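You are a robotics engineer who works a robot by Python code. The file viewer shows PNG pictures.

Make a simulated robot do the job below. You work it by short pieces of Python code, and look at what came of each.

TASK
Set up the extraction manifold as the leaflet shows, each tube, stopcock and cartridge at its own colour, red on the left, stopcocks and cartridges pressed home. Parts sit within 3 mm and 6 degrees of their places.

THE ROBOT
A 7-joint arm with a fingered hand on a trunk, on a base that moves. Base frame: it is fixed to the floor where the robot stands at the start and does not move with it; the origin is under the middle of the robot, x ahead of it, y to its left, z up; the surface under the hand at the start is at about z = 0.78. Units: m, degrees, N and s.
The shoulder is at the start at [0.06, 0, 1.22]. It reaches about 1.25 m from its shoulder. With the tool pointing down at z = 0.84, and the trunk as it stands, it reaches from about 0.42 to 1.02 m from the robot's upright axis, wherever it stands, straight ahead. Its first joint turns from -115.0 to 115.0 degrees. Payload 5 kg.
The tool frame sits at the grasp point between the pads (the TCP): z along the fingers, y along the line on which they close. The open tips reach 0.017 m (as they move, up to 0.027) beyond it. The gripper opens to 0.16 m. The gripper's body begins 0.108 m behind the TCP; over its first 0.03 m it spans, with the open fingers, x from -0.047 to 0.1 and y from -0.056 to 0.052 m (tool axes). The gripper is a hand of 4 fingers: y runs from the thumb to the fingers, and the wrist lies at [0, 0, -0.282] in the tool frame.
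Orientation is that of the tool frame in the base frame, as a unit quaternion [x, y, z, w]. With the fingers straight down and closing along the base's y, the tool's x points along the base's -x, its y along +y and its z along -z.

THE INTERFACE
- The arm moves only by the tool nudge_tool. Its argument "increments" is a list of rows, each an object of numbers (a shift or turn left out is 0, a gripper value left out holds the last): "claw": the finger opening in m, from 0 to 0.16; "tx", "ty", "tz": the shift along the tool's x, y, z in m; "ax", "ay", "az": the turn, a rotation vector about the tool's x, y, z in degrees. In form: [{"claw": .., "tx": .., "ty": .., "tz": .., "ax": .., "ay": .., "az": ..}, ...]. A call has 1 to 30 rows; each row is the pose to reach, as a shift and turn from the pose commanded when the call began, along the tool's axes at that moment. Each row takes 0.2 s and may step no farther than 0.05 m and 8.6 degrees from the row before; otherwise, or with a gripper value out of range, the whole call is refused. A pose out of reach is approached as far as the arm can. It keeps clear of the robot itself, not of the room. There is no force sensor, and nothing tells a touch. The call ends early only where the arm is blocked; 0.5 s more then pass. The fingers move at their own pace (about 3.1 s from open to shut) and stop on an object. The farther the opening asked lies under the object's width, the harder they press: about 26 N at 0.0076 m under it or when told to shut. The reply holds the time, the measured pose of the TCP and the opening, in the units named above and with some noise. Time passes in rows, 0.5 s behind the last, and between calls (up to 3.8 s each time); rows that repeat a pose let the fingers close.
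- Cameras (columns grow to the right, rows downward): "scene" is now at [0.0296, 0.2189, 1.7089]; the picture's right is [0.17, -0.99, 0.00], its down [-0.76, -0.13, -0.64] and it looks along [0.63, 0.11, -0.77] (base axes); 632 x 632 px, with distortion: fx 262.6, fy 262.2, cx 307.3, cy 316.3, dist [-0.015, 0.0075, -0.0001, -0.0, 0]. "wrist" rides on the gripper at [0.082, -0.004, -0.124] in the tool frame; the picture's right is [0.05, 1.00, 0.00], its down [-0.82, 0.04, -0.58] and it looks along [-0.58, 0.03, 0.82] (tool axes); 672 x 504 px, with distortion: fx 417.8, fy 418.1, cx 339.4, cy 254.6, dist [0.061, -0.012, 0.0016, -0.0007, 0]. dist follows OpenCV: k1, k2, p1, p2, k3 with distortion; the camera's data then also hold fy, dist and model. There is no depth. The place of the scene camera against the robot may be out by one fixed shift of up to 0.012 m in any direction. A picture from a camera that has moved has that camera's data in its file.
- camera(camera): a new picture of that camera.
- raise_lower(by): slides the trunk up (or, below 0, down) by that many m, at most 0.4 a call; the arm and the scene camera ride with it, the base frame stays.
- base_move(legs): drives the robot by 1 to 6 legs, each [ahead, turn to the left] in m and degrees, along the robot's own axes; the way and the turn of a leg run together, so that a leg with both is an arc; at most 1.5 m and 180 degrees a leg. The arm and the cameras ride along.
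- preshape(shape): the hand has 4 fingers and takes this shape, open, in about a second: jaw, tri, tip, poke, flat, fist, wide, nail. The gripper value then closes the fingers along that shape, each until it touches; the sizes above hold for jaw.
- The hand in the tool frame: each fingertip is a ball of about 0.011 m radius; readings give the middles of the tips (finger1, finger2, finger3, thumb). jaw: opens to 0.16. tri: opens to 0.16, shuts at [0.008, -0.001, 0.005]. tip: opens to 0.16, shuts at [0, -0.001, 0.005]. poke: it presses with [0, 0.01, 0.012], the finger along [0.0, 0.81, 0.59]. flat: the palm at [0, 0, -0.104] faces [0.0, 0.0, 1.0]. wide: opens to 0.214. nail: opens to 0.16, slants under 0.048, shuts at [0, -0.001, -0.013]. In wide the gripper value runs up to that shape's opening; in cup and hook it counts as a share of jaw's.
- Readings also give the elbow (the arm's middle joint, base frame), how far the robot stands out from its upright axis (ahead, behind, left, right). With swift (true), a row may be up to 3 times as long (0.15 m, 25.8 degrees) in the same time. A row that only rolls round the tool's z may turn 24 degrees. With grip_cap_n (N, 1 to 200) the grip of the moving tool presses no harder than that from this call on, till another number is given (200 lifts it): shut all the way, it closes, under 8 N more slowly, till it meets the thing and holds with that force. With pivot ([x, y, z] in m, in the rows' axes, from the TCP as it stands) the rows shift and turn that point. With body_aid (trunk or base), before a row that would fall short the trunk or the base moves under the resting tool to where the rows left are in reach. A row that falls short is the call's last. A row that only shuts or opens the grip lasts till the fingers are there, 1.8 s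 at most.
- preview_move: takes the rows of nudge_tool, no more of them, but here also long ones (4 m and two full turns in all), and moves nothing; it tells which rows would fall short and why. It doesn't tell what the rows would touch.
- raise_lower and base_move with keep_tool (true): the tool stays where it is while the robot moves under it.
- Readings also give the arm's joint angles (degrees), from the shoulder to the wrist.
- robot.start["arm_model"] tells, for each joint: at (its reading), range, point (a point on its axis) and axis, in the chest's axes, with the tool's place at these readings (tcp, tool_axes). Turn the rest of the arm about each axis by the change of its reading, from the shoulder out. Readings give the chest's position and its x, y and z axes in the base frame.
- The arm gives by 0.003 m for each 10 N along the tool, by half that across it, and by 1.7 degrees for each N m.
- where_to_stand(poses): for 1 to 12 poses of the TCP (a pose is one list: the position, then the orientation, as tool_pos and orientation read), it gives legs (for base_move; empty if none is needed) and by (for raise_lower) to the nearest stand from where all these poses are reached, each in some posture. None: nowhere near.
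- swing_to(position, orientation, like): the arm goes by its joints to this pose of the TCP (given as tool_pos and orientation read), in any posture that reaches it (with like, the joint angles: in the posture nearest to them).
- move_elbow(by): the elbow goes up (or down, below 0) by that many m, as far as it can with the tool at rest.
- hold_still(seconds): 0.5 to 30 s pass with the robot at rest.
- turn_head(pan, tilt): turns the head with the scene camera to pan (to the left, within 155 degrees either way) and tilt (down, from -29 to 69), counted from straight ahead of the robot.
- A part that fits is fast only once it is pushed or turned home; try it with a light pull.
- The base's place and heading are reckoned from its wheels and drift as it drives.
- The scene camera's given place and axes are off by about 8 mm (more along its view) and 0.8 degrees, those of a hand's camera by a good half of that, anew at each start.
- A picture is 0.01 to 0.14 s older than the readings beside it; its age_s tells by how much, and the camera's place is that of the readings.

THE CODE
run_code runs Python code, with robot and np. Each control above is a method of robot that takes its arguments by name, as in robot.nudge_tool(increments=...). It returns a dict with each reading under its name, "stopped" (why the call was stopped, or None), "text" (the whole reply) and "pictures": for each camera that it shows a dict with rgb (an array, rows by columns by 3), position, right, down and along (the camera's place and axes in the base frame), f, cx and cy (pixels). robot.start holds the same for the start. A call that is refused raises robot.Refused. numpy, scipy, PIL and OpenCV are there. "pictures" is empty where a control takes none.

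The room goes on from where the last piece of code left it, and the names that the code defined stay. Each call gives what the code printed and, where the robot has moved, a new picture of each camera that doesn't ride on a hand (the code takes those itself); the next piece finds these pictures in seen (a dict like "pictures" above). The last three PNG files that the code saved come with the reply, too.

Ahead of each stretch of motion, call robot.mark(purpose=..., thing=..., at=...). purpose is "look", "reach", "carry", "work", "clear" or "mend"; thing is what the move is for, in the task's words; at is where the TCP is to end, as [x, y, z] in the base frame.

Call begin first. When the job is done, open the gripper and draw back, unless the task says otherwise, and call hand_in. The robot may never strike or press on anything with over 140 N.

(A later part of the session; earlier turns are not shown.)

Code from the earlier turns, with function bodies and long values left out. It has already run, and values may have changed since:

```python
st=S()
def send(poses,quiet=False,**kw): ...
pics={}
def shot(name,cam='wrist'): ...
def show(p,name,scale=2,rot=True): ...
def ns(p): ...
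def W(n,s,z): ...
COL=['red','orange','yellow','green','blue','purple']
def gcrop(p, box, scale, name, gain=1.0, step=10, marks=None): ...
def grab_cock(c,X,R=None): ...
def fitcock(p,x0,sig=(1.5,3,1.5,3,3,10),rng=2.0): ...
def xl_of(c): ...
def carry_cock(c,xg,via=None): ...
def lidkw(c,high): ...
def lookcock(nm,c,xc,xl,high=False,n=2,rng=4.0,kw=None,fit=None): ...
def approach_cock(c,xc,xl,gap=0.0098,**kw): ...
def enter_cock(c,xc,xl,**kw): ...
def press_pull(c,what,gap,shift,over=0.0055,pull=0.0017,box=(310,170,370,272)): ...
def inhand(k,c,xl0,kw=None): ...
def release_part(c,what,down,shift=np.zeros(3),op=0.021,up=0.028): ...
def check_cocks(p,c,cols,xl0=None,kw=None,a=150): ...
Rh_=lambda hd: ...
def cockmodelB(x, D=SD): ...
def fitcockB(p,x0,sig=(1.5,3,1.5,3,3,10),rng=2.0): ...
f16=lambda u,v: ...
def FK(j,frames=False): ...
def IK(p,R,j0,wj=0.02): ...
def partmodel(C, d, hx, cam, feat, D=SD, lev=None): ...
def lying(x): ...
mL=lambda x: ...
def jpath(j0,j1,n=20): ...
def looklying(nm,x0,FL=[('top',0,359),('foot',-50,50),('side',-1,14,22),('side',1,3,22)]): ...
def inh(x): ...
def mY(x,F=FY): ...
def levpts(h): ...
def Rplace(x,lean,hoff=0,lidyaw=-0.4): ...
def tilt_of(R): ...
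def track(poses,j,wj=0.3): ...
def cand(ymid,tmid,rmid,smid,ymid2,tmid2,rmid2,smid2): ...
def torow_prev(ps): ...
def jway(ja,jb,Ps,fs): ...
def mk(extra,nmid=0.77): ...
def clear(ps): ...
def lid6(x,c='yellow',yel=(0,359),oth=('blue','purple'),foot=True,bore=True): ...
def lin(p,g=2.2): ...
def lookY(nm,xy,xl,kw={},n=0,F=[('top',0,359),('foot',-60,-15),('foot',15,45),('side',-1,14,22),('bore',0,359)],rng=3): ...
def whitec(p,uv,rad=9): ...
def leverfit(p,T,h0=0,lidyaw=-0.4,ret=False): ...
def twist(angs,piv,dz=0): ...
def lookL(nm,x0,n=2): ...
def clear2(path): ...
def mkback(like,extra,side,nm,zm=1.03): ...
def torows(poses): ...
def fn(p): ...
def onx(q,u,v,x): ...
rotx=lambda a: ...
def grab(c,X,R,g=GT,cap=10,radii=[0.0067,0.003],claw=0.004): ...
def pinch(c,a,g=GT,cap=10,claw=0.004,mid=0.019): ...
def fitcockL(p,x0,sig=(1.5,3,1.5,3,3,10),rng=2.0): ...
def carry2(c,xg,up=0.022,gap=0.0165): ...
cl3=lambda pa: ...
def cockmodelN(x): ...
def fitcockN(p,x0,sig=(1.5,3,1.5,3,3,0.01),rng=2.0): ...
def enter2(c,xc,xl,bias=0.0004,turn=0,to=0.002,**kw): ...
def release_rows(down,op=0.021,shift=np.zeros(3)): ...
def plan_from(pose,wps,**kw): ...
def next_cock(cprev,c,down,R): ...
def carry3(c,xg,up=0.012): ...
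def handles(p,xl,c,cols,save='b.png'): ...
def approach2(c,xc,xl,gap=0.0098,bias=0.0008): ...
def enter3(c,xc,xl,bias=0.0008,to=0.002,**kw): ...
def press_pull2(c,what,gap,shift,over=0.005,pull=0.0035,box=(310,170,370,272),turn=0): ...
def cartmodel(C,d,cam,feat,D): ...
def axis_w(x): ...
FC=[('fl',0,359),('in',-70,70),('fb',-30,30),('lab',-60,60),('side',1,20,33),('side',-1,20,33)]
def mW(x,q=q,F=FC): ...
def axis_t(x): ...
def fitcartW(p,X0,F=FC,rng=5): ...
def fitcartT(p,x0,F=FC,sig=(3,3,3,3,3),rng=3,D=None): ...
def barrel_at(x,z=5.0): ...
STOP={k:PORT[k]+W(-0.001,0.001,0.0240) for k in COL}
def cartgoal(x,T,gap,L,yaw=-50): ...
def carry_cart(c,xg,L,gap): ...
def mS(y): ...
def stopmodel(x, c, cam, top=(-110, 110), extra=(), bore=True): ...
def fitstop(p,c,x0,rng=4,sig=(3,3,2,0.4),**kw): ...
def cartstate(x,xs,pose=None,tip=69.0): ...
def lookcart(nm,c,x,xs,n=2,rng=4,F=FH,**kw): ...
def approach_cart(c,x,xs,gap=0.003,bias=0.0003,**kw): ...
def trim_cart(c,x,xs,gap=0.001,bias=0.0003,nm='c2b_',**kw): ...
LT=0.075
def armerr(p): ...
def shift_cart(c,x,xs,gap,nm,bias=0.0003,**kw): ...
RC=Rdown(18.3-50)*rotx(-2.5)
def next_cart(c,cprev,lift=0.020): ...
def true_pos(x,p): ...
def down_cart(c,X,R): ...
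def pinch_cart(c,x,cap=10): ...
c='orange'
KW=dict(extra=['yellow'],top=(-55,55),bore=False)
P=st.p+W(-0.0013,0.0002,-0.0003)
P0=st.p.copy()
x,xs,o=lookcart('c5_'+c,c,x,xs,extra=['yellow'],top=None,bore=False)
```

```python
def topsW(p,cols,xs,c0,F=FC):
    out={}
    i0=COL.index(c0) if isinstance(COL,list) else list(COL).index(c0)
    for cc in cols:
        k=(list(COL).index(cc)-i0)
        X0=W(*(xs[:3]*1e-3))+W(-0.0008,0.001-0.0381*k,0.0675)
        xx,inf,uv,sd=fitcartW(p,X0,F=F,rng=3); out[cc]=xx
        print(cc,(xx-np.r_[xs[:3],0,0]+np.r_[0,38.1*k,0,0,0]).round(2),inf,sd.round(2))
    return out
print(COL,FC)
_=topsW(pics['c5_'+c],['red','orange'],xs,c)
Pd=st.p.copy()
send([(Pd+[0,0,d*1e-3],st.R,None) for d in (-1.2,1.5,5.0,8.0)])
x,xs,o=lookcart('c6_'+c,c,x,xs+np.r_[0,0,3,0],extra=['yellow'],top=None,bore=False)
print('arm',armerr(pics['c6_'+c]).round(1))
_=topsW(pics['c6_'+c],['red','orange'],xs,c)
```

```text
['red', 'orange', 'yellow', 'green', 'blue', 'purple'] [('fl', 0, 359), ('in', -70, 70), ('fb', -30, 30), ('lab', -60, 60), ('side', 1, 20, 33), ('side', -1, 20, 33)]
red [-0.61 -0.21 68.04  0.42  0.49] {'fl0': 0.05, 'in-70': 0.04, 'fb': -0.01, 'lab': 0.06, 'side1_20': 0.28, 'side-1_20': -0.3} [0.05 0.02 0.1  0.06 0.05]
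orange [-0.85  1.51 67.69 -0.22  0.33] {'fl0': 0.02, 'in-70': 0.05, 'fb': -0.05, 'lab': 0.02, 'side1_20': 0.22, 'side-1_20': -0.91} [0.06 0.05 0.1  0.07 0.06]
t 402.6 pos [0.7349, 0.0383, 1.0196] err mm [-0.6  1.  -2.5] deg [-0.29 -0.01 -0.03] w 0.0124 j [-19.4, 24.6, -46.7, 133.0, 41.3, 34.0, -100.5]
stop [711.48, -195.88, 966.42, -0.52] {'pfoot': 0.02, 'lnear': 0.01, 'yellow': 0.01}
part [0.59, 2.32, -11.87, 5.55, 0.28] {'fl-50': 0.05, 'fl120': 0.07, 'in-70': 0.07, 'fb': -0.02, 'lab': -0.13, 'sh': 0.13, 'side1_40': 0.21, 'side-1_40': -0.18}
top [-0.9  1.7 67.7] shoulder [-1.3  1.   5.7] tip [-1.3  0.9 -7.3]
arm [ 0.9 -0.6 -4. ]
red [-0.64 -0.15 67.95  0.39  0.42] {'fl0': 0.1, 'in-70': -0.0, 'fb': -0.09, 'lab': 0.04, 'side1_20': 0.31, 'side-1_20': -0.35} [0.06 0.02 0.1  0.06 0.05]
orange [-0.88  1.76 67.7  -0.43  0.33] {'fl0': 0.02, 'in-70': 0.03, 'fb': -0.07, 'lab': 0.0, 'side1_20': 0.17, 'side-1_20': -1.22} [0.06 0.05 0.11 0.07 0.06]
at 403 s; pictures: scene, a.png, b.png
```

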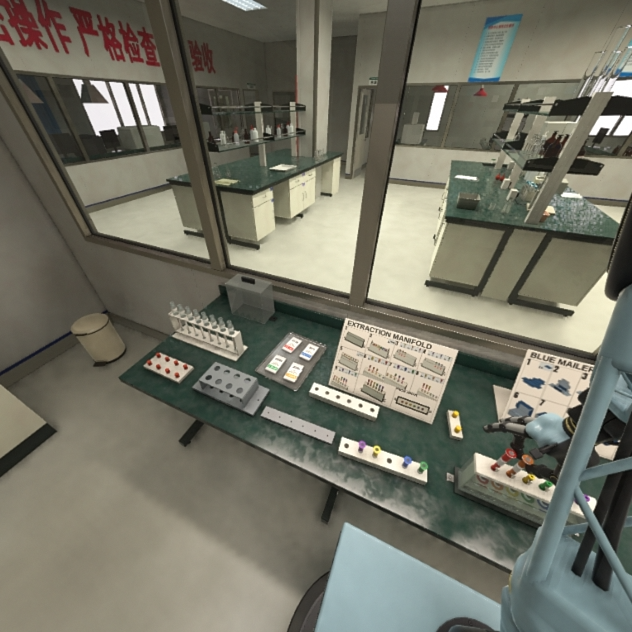

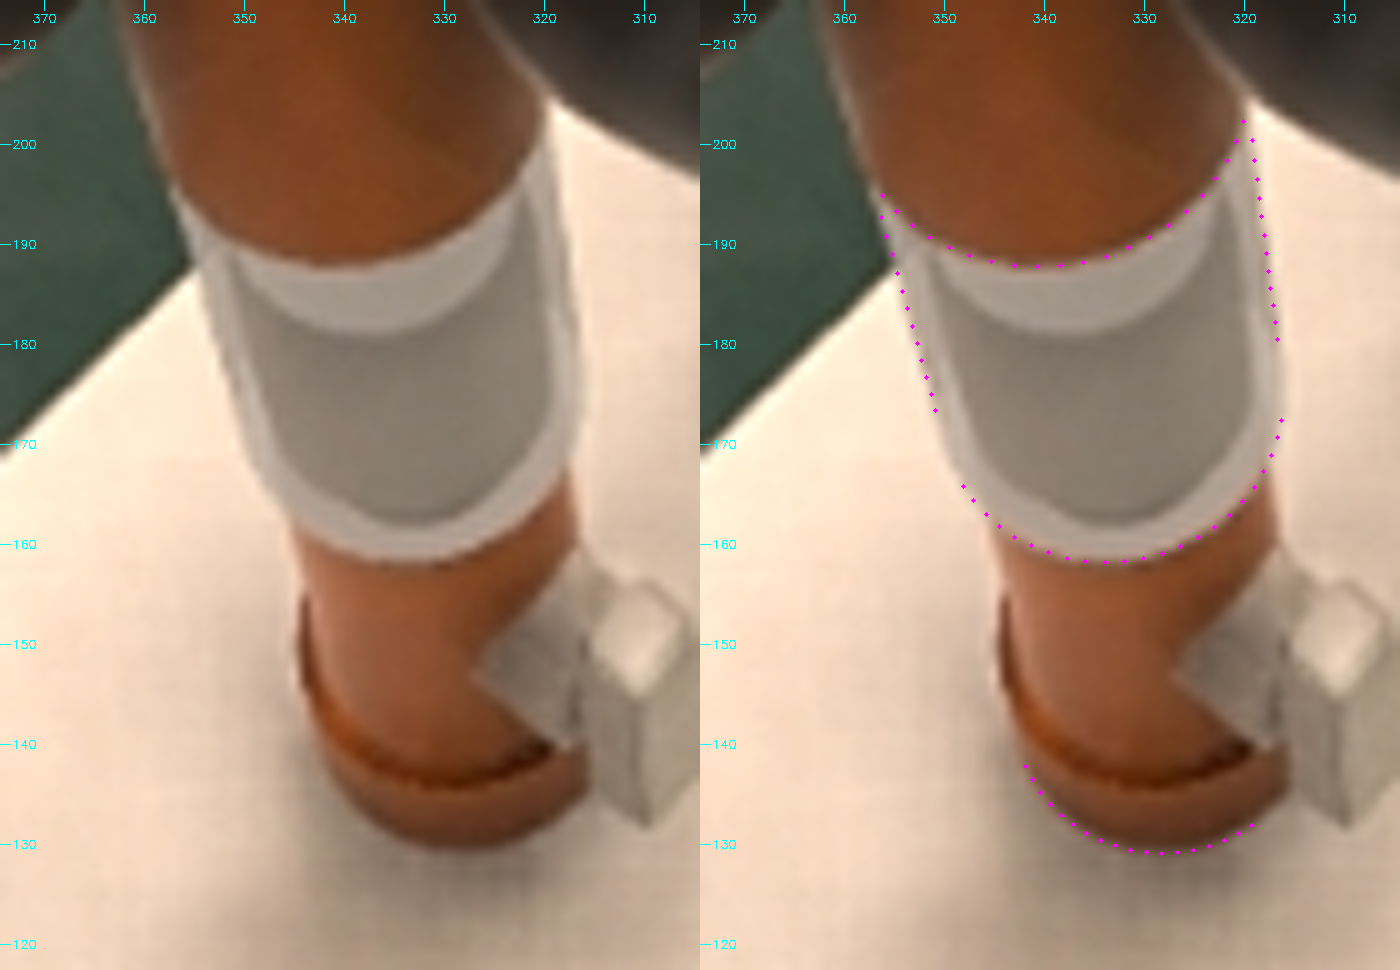

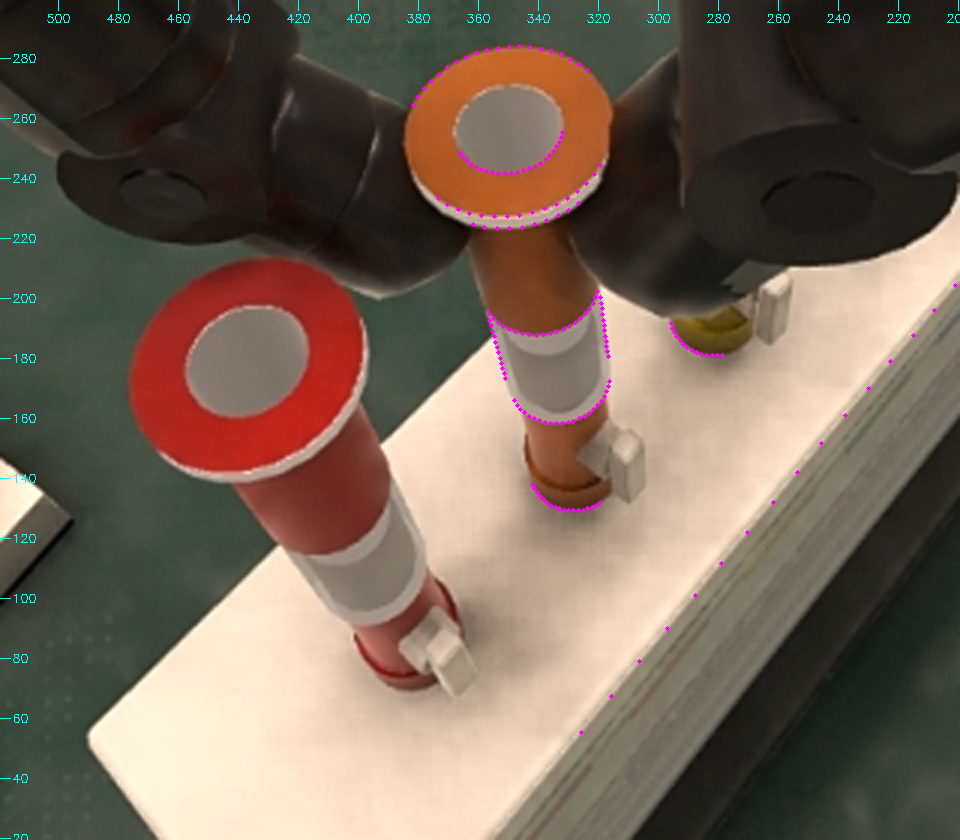

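```python
def over_cart(c,Pn):
    # Pn: TCP pose at which the pinch is unloaded; let go, rise, shut the tips over the flange
    R=st.R; up=Pn*[1,1,0]+[0,0,1.0545]
    robot.mark(purpose='work',thing=c+' cartridge',at=list(up*[1,1,0]+[0,0,1.038]))
    rows=[(Pn,R,None),(Pn,R,0.036),(Pn+(up-Pn)*0.25,R,None),(Pn+(up-Pn)*0.7,R,None),(up,R,None),(up,R,0.0)]
    r=send(rows); print(r['fingertips'])
    shot('o1_'+c); return shot('o1_'+c)
Pn=P0*[1,1,0]+[0,0,1.0190]
print(P0,st.p)
p=over_cart(c,Pn)
xx,inf,uv,sd=fitcartW(p,W(0.7107,-0.1945,1.031),F=[('fl',-60,60),('fb',-30,30),('lab',-60,60)],rng=4); print(xx.round(2),inf)
T=W(*(xx[:3]*1e-3)); print('in tool',(st.R.inv().apply(T-st.p)*1e3).round(1),'ns',(ns(T-st.p)*1e3).round(1),'arm',armerr(p).round(1))
gcrop(p,(200,20,520,300),3,'b.png',1.1,step=20,marks=uv); show(p,'a.png',2,True)
```

```text
[0.73553886 0.03731386 1.02747896] [0.73553886 0.03731386 1.02207896]
t 407.3 pos [0.7338, 0.0364, 1.054] err mm [-1.7 -0.9 -0.5] deg [-0.18 -0.04 -0.02] w 0.0 j [-23.2, 20.8, -50.8, 132.2, 34.9, 36.9, -94.8]
[[0.0304, 0.1174, -0.0092], [-0.0005, 0.0078, 0.0057], [-0.03, 0.1184, -0.0086], [0.0001, -0.0102, 0.0025]]
[ 7.12700e+02 -1.93240e+02  1.03185e+03 -4.00000e-01  4.60000e-01] {'fl-60': 0.04, 'fb': -0.05, 'lab': -0.01}
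in tool [ 0.3  1.6 22.9] ns [  2.6   2.3 -22.6] arm [-0.6 -0.6 -1.7]
at 407 s; pictures: scene, b.png, a.png
```

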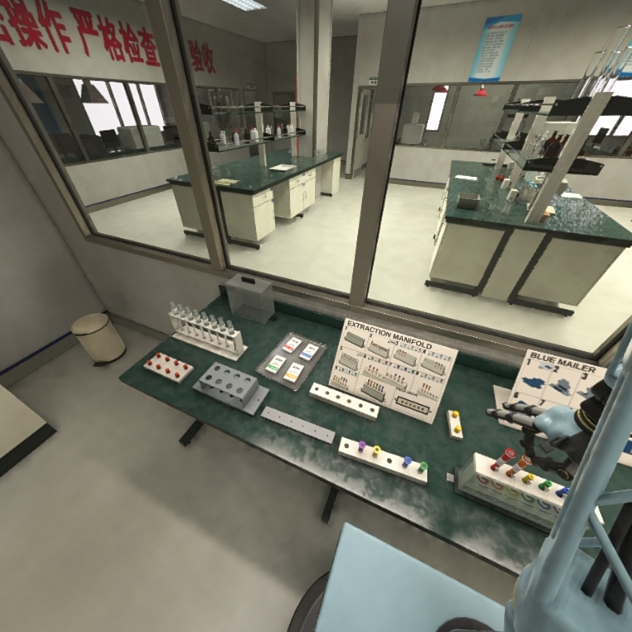

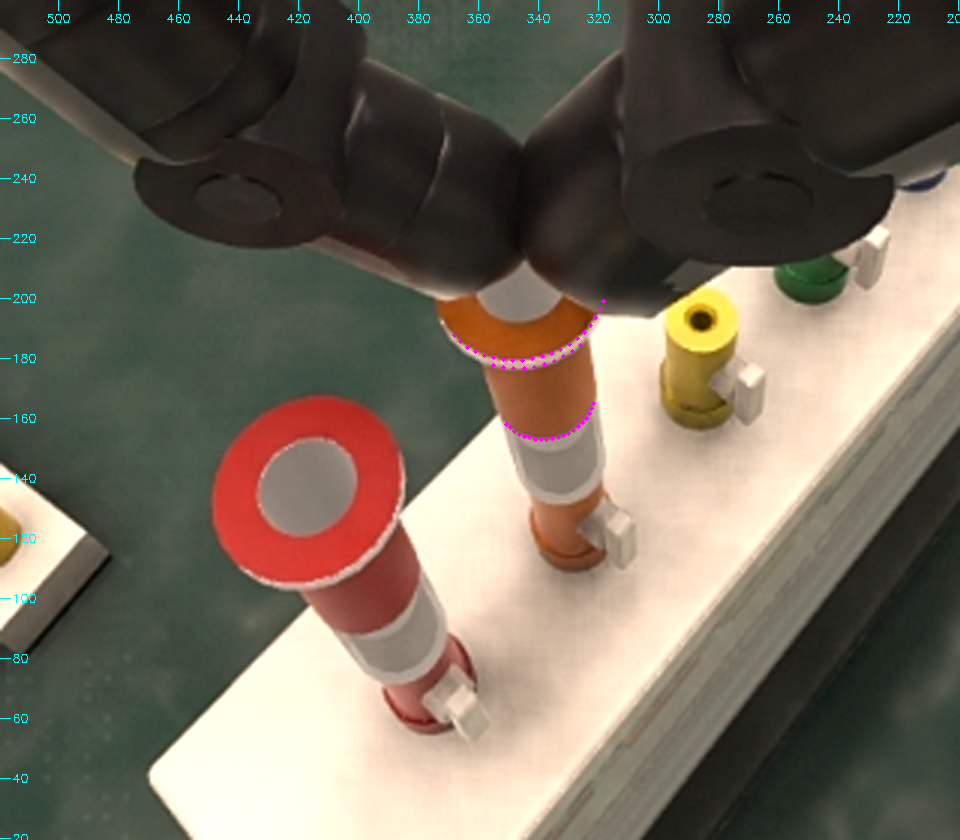

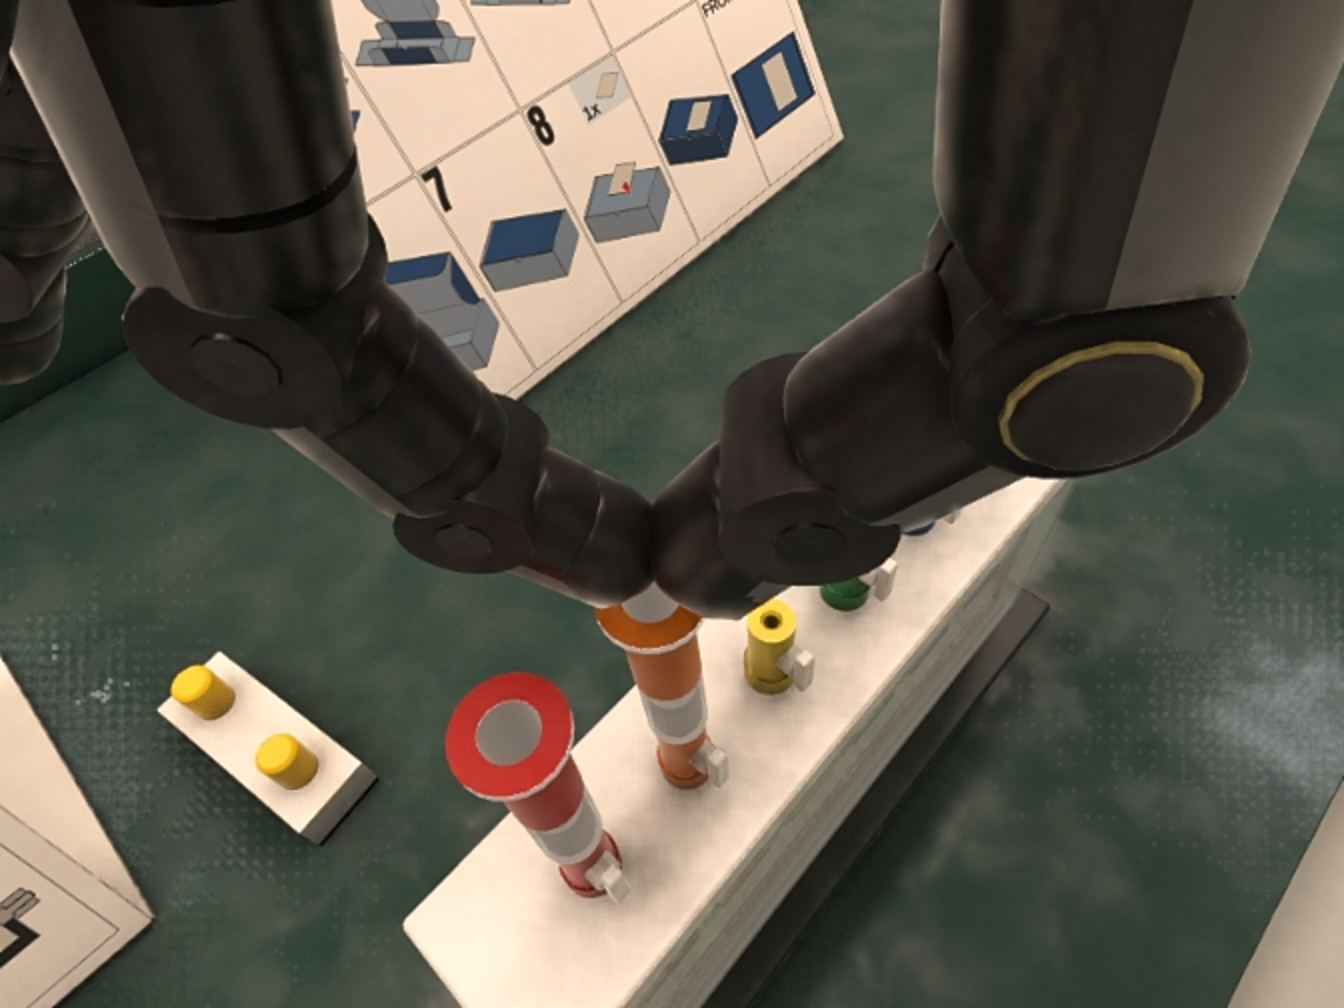

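```python
def top_press(c,p,xx,z=1.038):
    T=W(*(xx[:3]*1e-3)); R=st.R
    want=R.apply([0.0005,-0.0005,0.016]); d=(T-want-st.p)*[1,1,0]*0.7; print('shift',(ns(d)*1e3).round(1))
    assert np.linalg.norm(d)<0.004
    B=(st.p+d)*[1,1,0]
    r=send([(B+[0,0,zz],R,0.0) for zz in (1.049,1.0445,1.041,z)]); print(r['fingertips'])
    shot('o2_'+c); p=shot('o2_'+c); print('arm',armerr(p).round(1)); return p
p=top_press(c,p,xx)
xs2,inf,uvs,sd=fitstop(p,c,np.r_[xs[:2],958,xs[3]],rng=5,extra=['yellow'],top=None,bore=False); print(xs2.round(2),inf)
_=topsW(p,['red'],xs2,c); _=topsW(p,['orange'],xs2,c,F=[('fl',-60,60),('fb',-30,30),('lab',-60,60)])
gcrop(p,(200,20,520,300),3,'b.png',1.1,step=20,marks=uvs)
```

```text
shift [ 1.5  1.  -0. ]
t 408.6 pos [0.7357, 0.0374, 1.0424] err mm [-1.  -1.4  4.4] deg [-0.21 -0.15 -0.03] w 0.0 j [-22.3, 22.5, -49.8, 132.3, 37.6, 36.1, -97.0]
[[0.0294, 0.0956, 0.004], [-0.0001, 0.008, 0.0045], [-0.0295, 0.0947, 0.0039], [0.0001, -0.0102, 0.0025]]
arm [ 0.3 -0.6  4.2]
[ 7.1221e+02 -1.9406e+02  9.5864e+02 -5.4000e-01] {'pfoot': 0.01, 'lnear': -0.0, 'yellow': 0.02}
red [-0.33 -0.19 68.13  0.35  0.58] {'fl0': 0.0, 'in-70': 0.11, 'fb': 0.02, 'lab': 0.05, 'side1_20': 0.23, 'side-1_20': -0.12} [0.06 0.02 0.13 0.06 0.06]
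orange [-1.71  2.48 71.79 -0.59  0.48] {'fl-60': 0.0, 'fb': 0.04, 'lab': -0.0} [0.87 0.66 2.14 0.18 0.27]
at 409 s; pictures: scene, b.png
```

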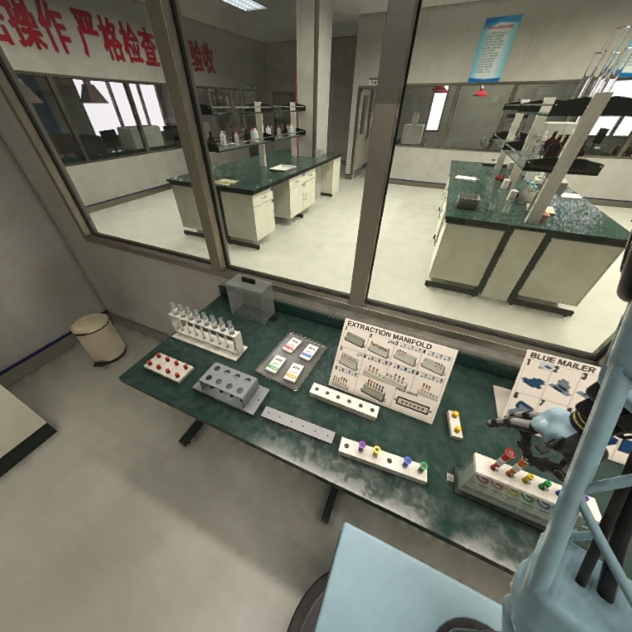

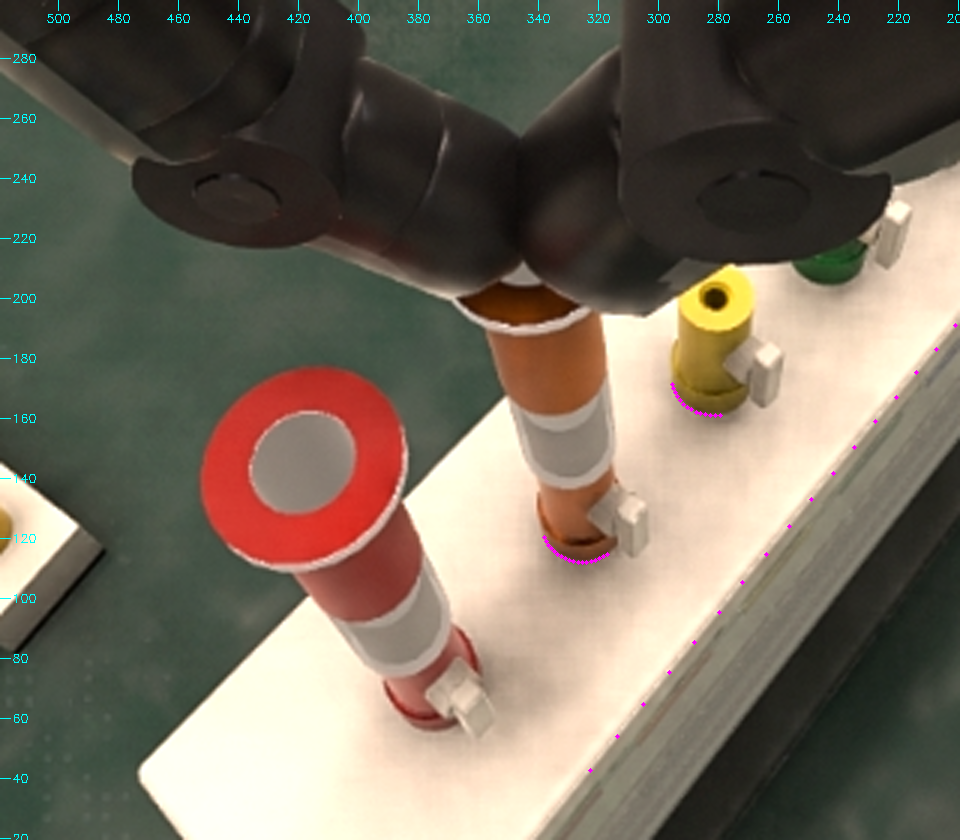

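```python
c='yellow'
xw,p=next_cart(c,'orange')
X=true_pos(xw,p); print((ns(X)*1e3).round(1))
```

```text
12 every row is in reach
t 411.6 pos [0.5874, 0.3532, 0.8853] err mm [-2.8 -1.1  0.8] deg [-0.08  0.14 -0.13] w 0.0354 j [-42.8, 35.1, -19.5, 136.9, 58.4, 13.7, -71.2]
[672.49, 153.06, 862.18, 0.4, 0.32] {'fl0': 0.0, 'in-70': 0.03, 'fb': -0.02, 'lab': -0.01, 'side1_20': 0.01, 'side-1_20': 0.01} arm [-2.1 -0.9  0.3]
[670.3 152.  863.7]
at 412 s; pictures: scene, a.png, b.png
```

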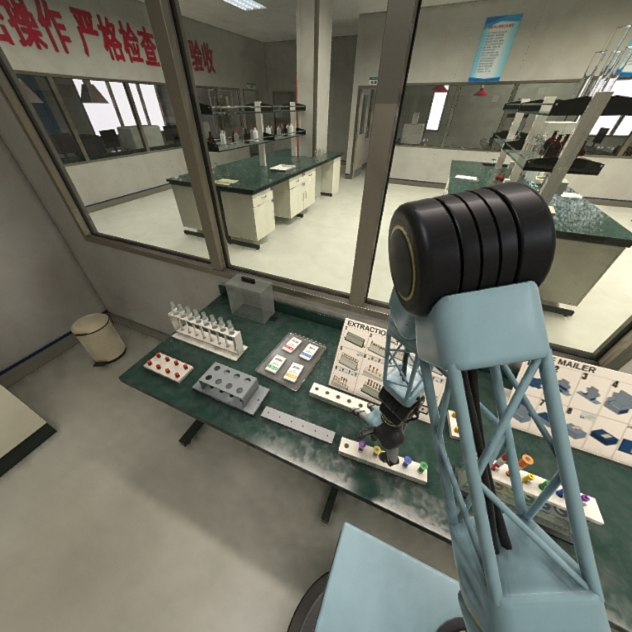

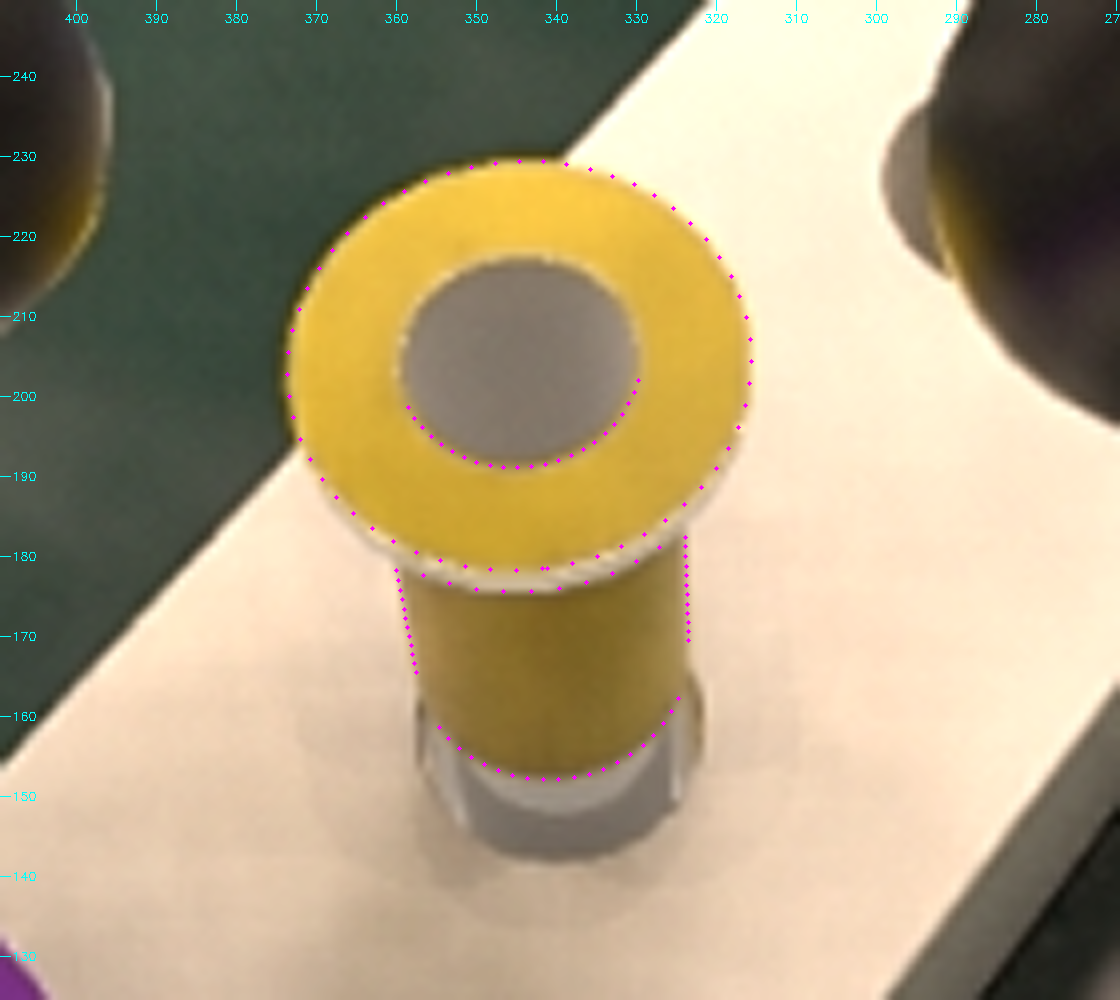

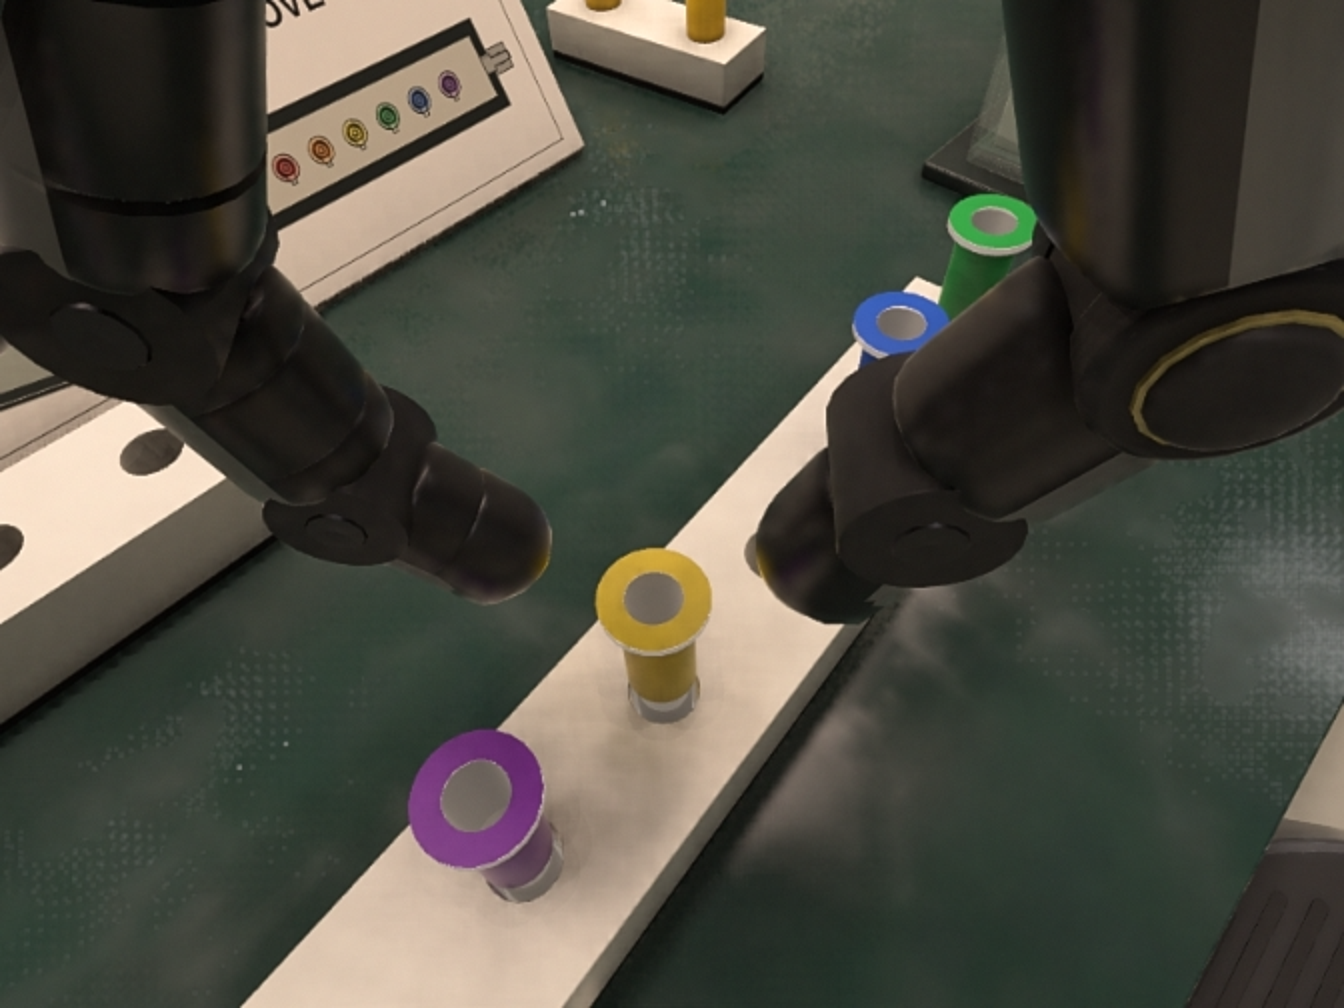

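```python
xa=down_cart(c,X,RC)
xg=pinch_cart(c,xa)
```

```text
t 412.9 pos [0.5879, 0.3537, 0.8517] err mm [-1.8 -0.  -0.5] deg [-0.08  0.14 -0.09] w 0.0354 j [-35.2, 38.6, -11.0, 136.1, 64.2, 8.3, -77.8]
[ 0.36  1.26 -9.87  2.54  0.61] [0.51 0.6  5.  ] {'fl0': 0.03, 'in-70': 0.05, 'fb': -0.15, 'lab': 0.01, 'side1_22': 0.07, 'side-1_22': -0.09}
t 414.8 pos [0.5907, 0.3538, 0.8495] err mm [-0.   0.3 -1.1] deg [-0.05  0.25 -0.09] w 0.0145 j [-34.8, 38.8, -10.8, 135.8, 64.3, 8.2, -78.0]
[[0.0303, 0.1097, -0.0038], [-0.0006, 0.0144, 0.0047], [-0.0297, 0.1092, -0.0026], [-0.0007, -0.0184, 0.003]]
[  2.16   1.12 -12.75   4.2    0.45] [ 2.3  -0.18  5.  ] {'fl-50': 0.01, 'fl120': 0.01, 'in-70': 0.05, 'fb': -0.09, 'lab': -0.03} [0.08 0.02 0.12 0.09 0.06]
at 415 s; pictures: scene, a.png
```

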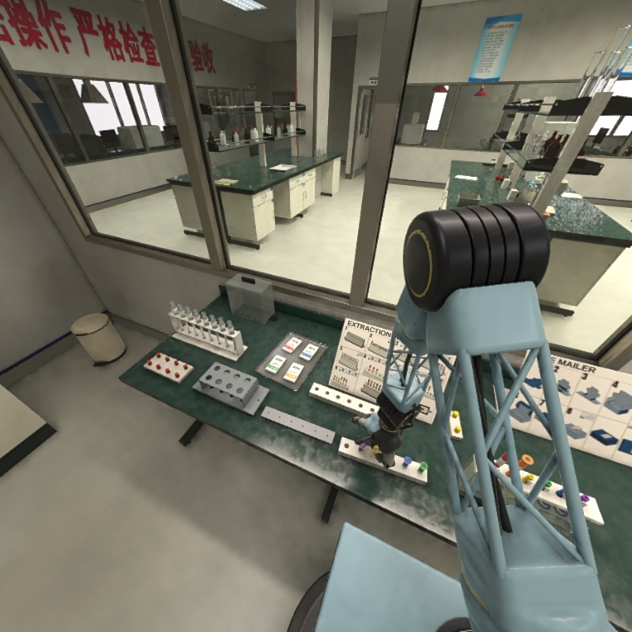

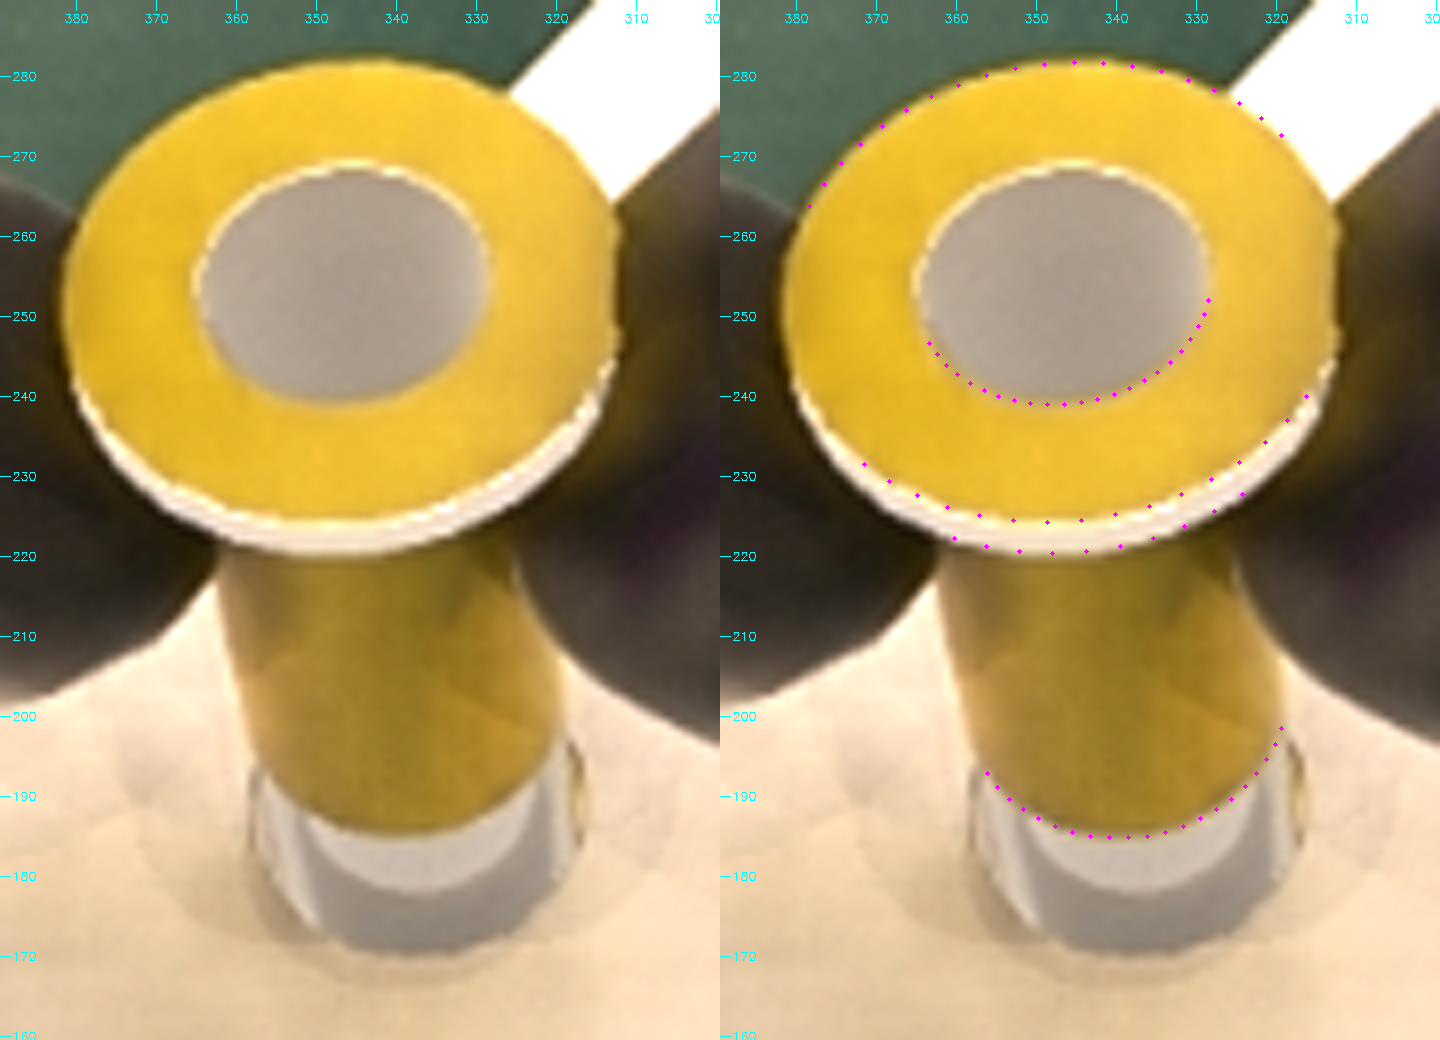

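```python
STOP['yellow']=W(0.7112,-0.2337,0.963)
xe,p=carry_cart(c,xg,0.075,0.010)
xs=np.r_[ns(STOP[c])*1e3,-0.45]
x,xs,o=lookcart('c1_'+c,c,xe,xs,n=1,rng=6,extra=['green'])
print('arm',armerr(pics['c1_'+c]).round(1))
```

```text
17 every row is in reach
t 418.7 pos [0.7514, 0.0006, 1.0338] err mm [ 1.   0.5 -1.4] deg [-0.22  0.15  0.01] w 0.0149 j [-15.7, 24.9, -47.6, 129.7, 37.5, 37.2, -100.8]
[[0.0299, 0.0946, 0.0042], [-0.0006, 0.0144, 0.0047], [-0.0299, 0.1013, 0.0031], [-0.0007, -0.0184, 0.003]]
stop [711.45, -231.98, 962.93, -0.58] {'top': 0.22, 'csk': -0.94, 'pfoot': 0.05, 'lnear': -0.03, 'green': -0.02}
part [2.04, 1.21, -12.88, 4.12, 0.34] {'fl-50': 0.12, 'fl120': 0.03, 'in-70': 0.04, 'fb': -0.11, 'lab': -0.14, 'sh': 0.09, 'side1_40': 0.05, 'side-1_40': -0.09}
top [-0.1 -1.8 85.2] shoulder [ 0.  -1.8 23.2] tip [ 0.1 -1.8 10.2]
arm [ 1.  -0.9 -0.7]
at 419 s; pictures: scene, a.png, b.png
```

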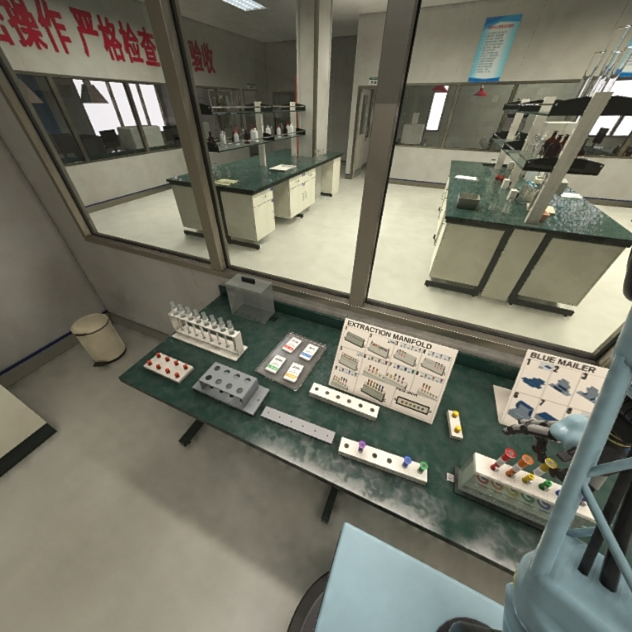

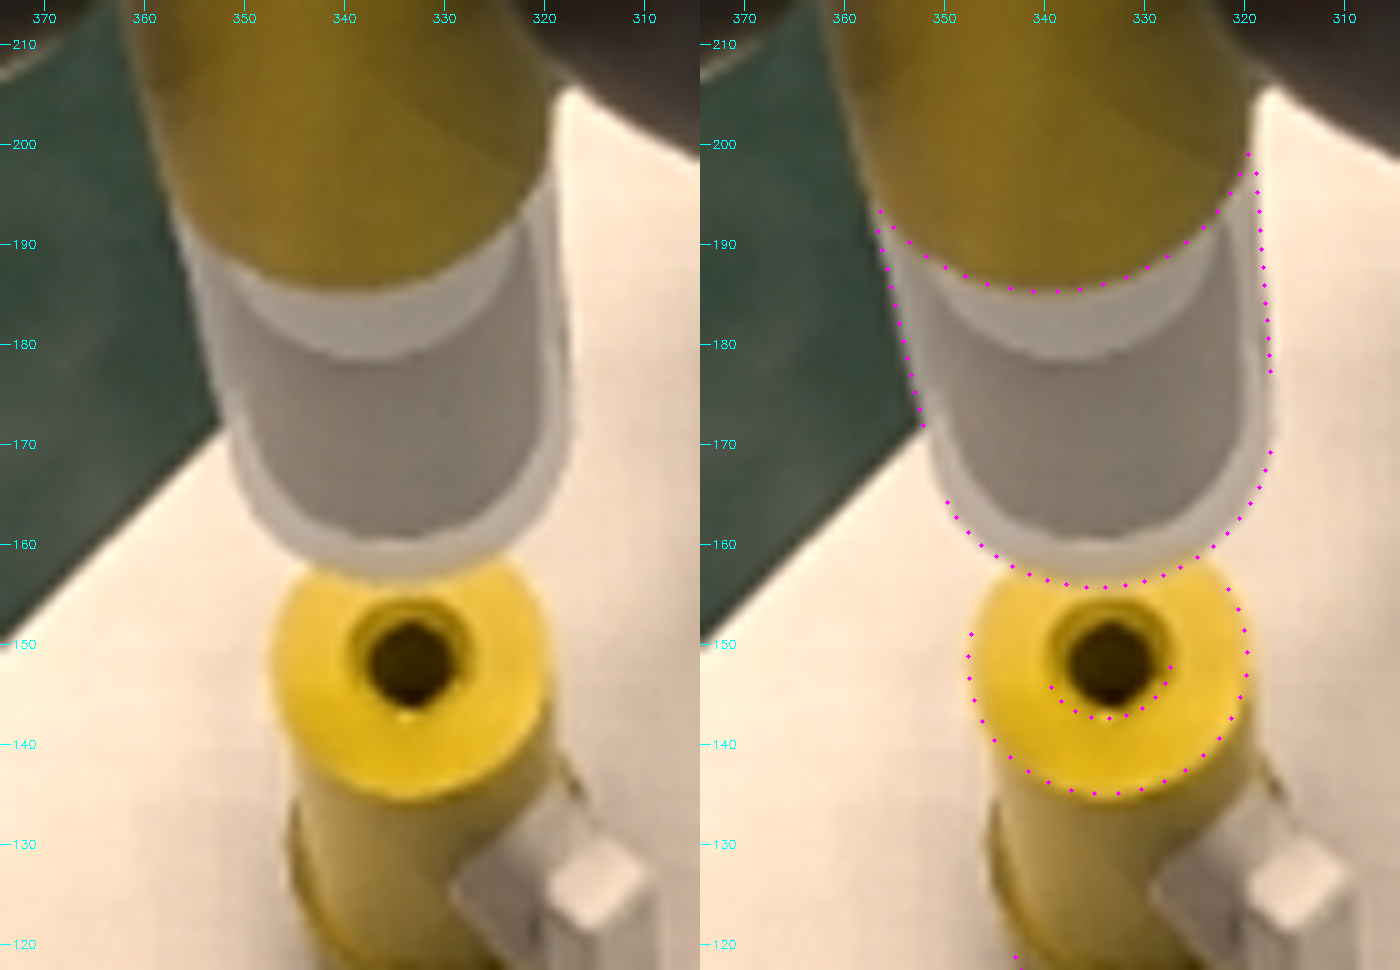

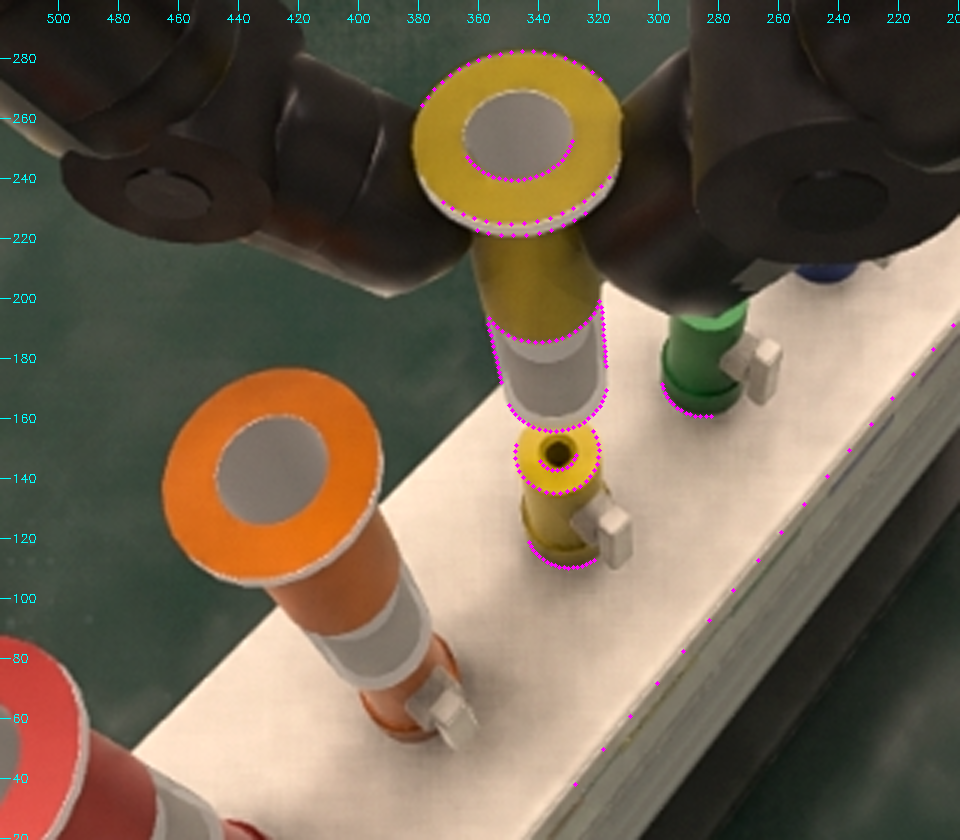

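```python
TIPOK=W(-0.00125,0.00095,0)
def to_hole(c,x,xs,gap,nm,fr=(0.65,0.3,0.08,0),over=(0,0),**kw):
    o=cartstate(x,xs,None,LT*1e3); P=st.p-o[2]+TIPOK+[0,0,gap]+W(over[0]*1e-3,over[1]*1e-3,0); dz=st.p[2]-P[2]
    send([(P+[0,0,dz*f],st.R,None) for f in fr])
    out=lookcart(nm+c,c,x,xs,**kw); print('arm',armerr(pics[nm+c]).round(1),'miss',(ns(out[2][2]-TIPOK)*1e3).round(1)); return out
KW=dict(extra=['green'],top=(-55,55),bore=False)
x,xs,o=to_hole(c,x,xs,0.0028,'c2_',**KW)
```

```text
top [-0.1 -1.8 85.2] shoulder [ 0.  -1.8 23.2] tip [ 0.1 -1.8 10.2]
t 419.6 pos [0.7477, 0.0017, 1.0255] err mm [-0.6 -0.6 -2.3] deg [-0.21  0.15 -0.02] w 0.0149 j [-15.1, 25.1, -46.7, 130.4, 38.5, 36.1, -101.6]
stop [712.77, -232.38, 963.35, -0.63] {'top': 0.15, 'pfoot': -0.08, 'lnear': -0.02, 'green': -0.18}
part [2.05, 1.21, -12.89, 4.1, 0.34] {'fl-50': 0.12, 'fl120': 0.04, 'in-70': 0.06, 'fb': -0.12, 'lab': -0.12, 'sh': 0.1, 'side1_40': 0.11, 'side-1_40': -0.14}
top [-2.7  1.4 77.4] shoulder [-2.6  1.4 15.4] tip [-2.6  1.4  2.4]
arm [-0.4 -0.4 -1.2] miss [-1.3  0.4  2.4]
at 420 s; pictures: scene, a.png, b.png
```

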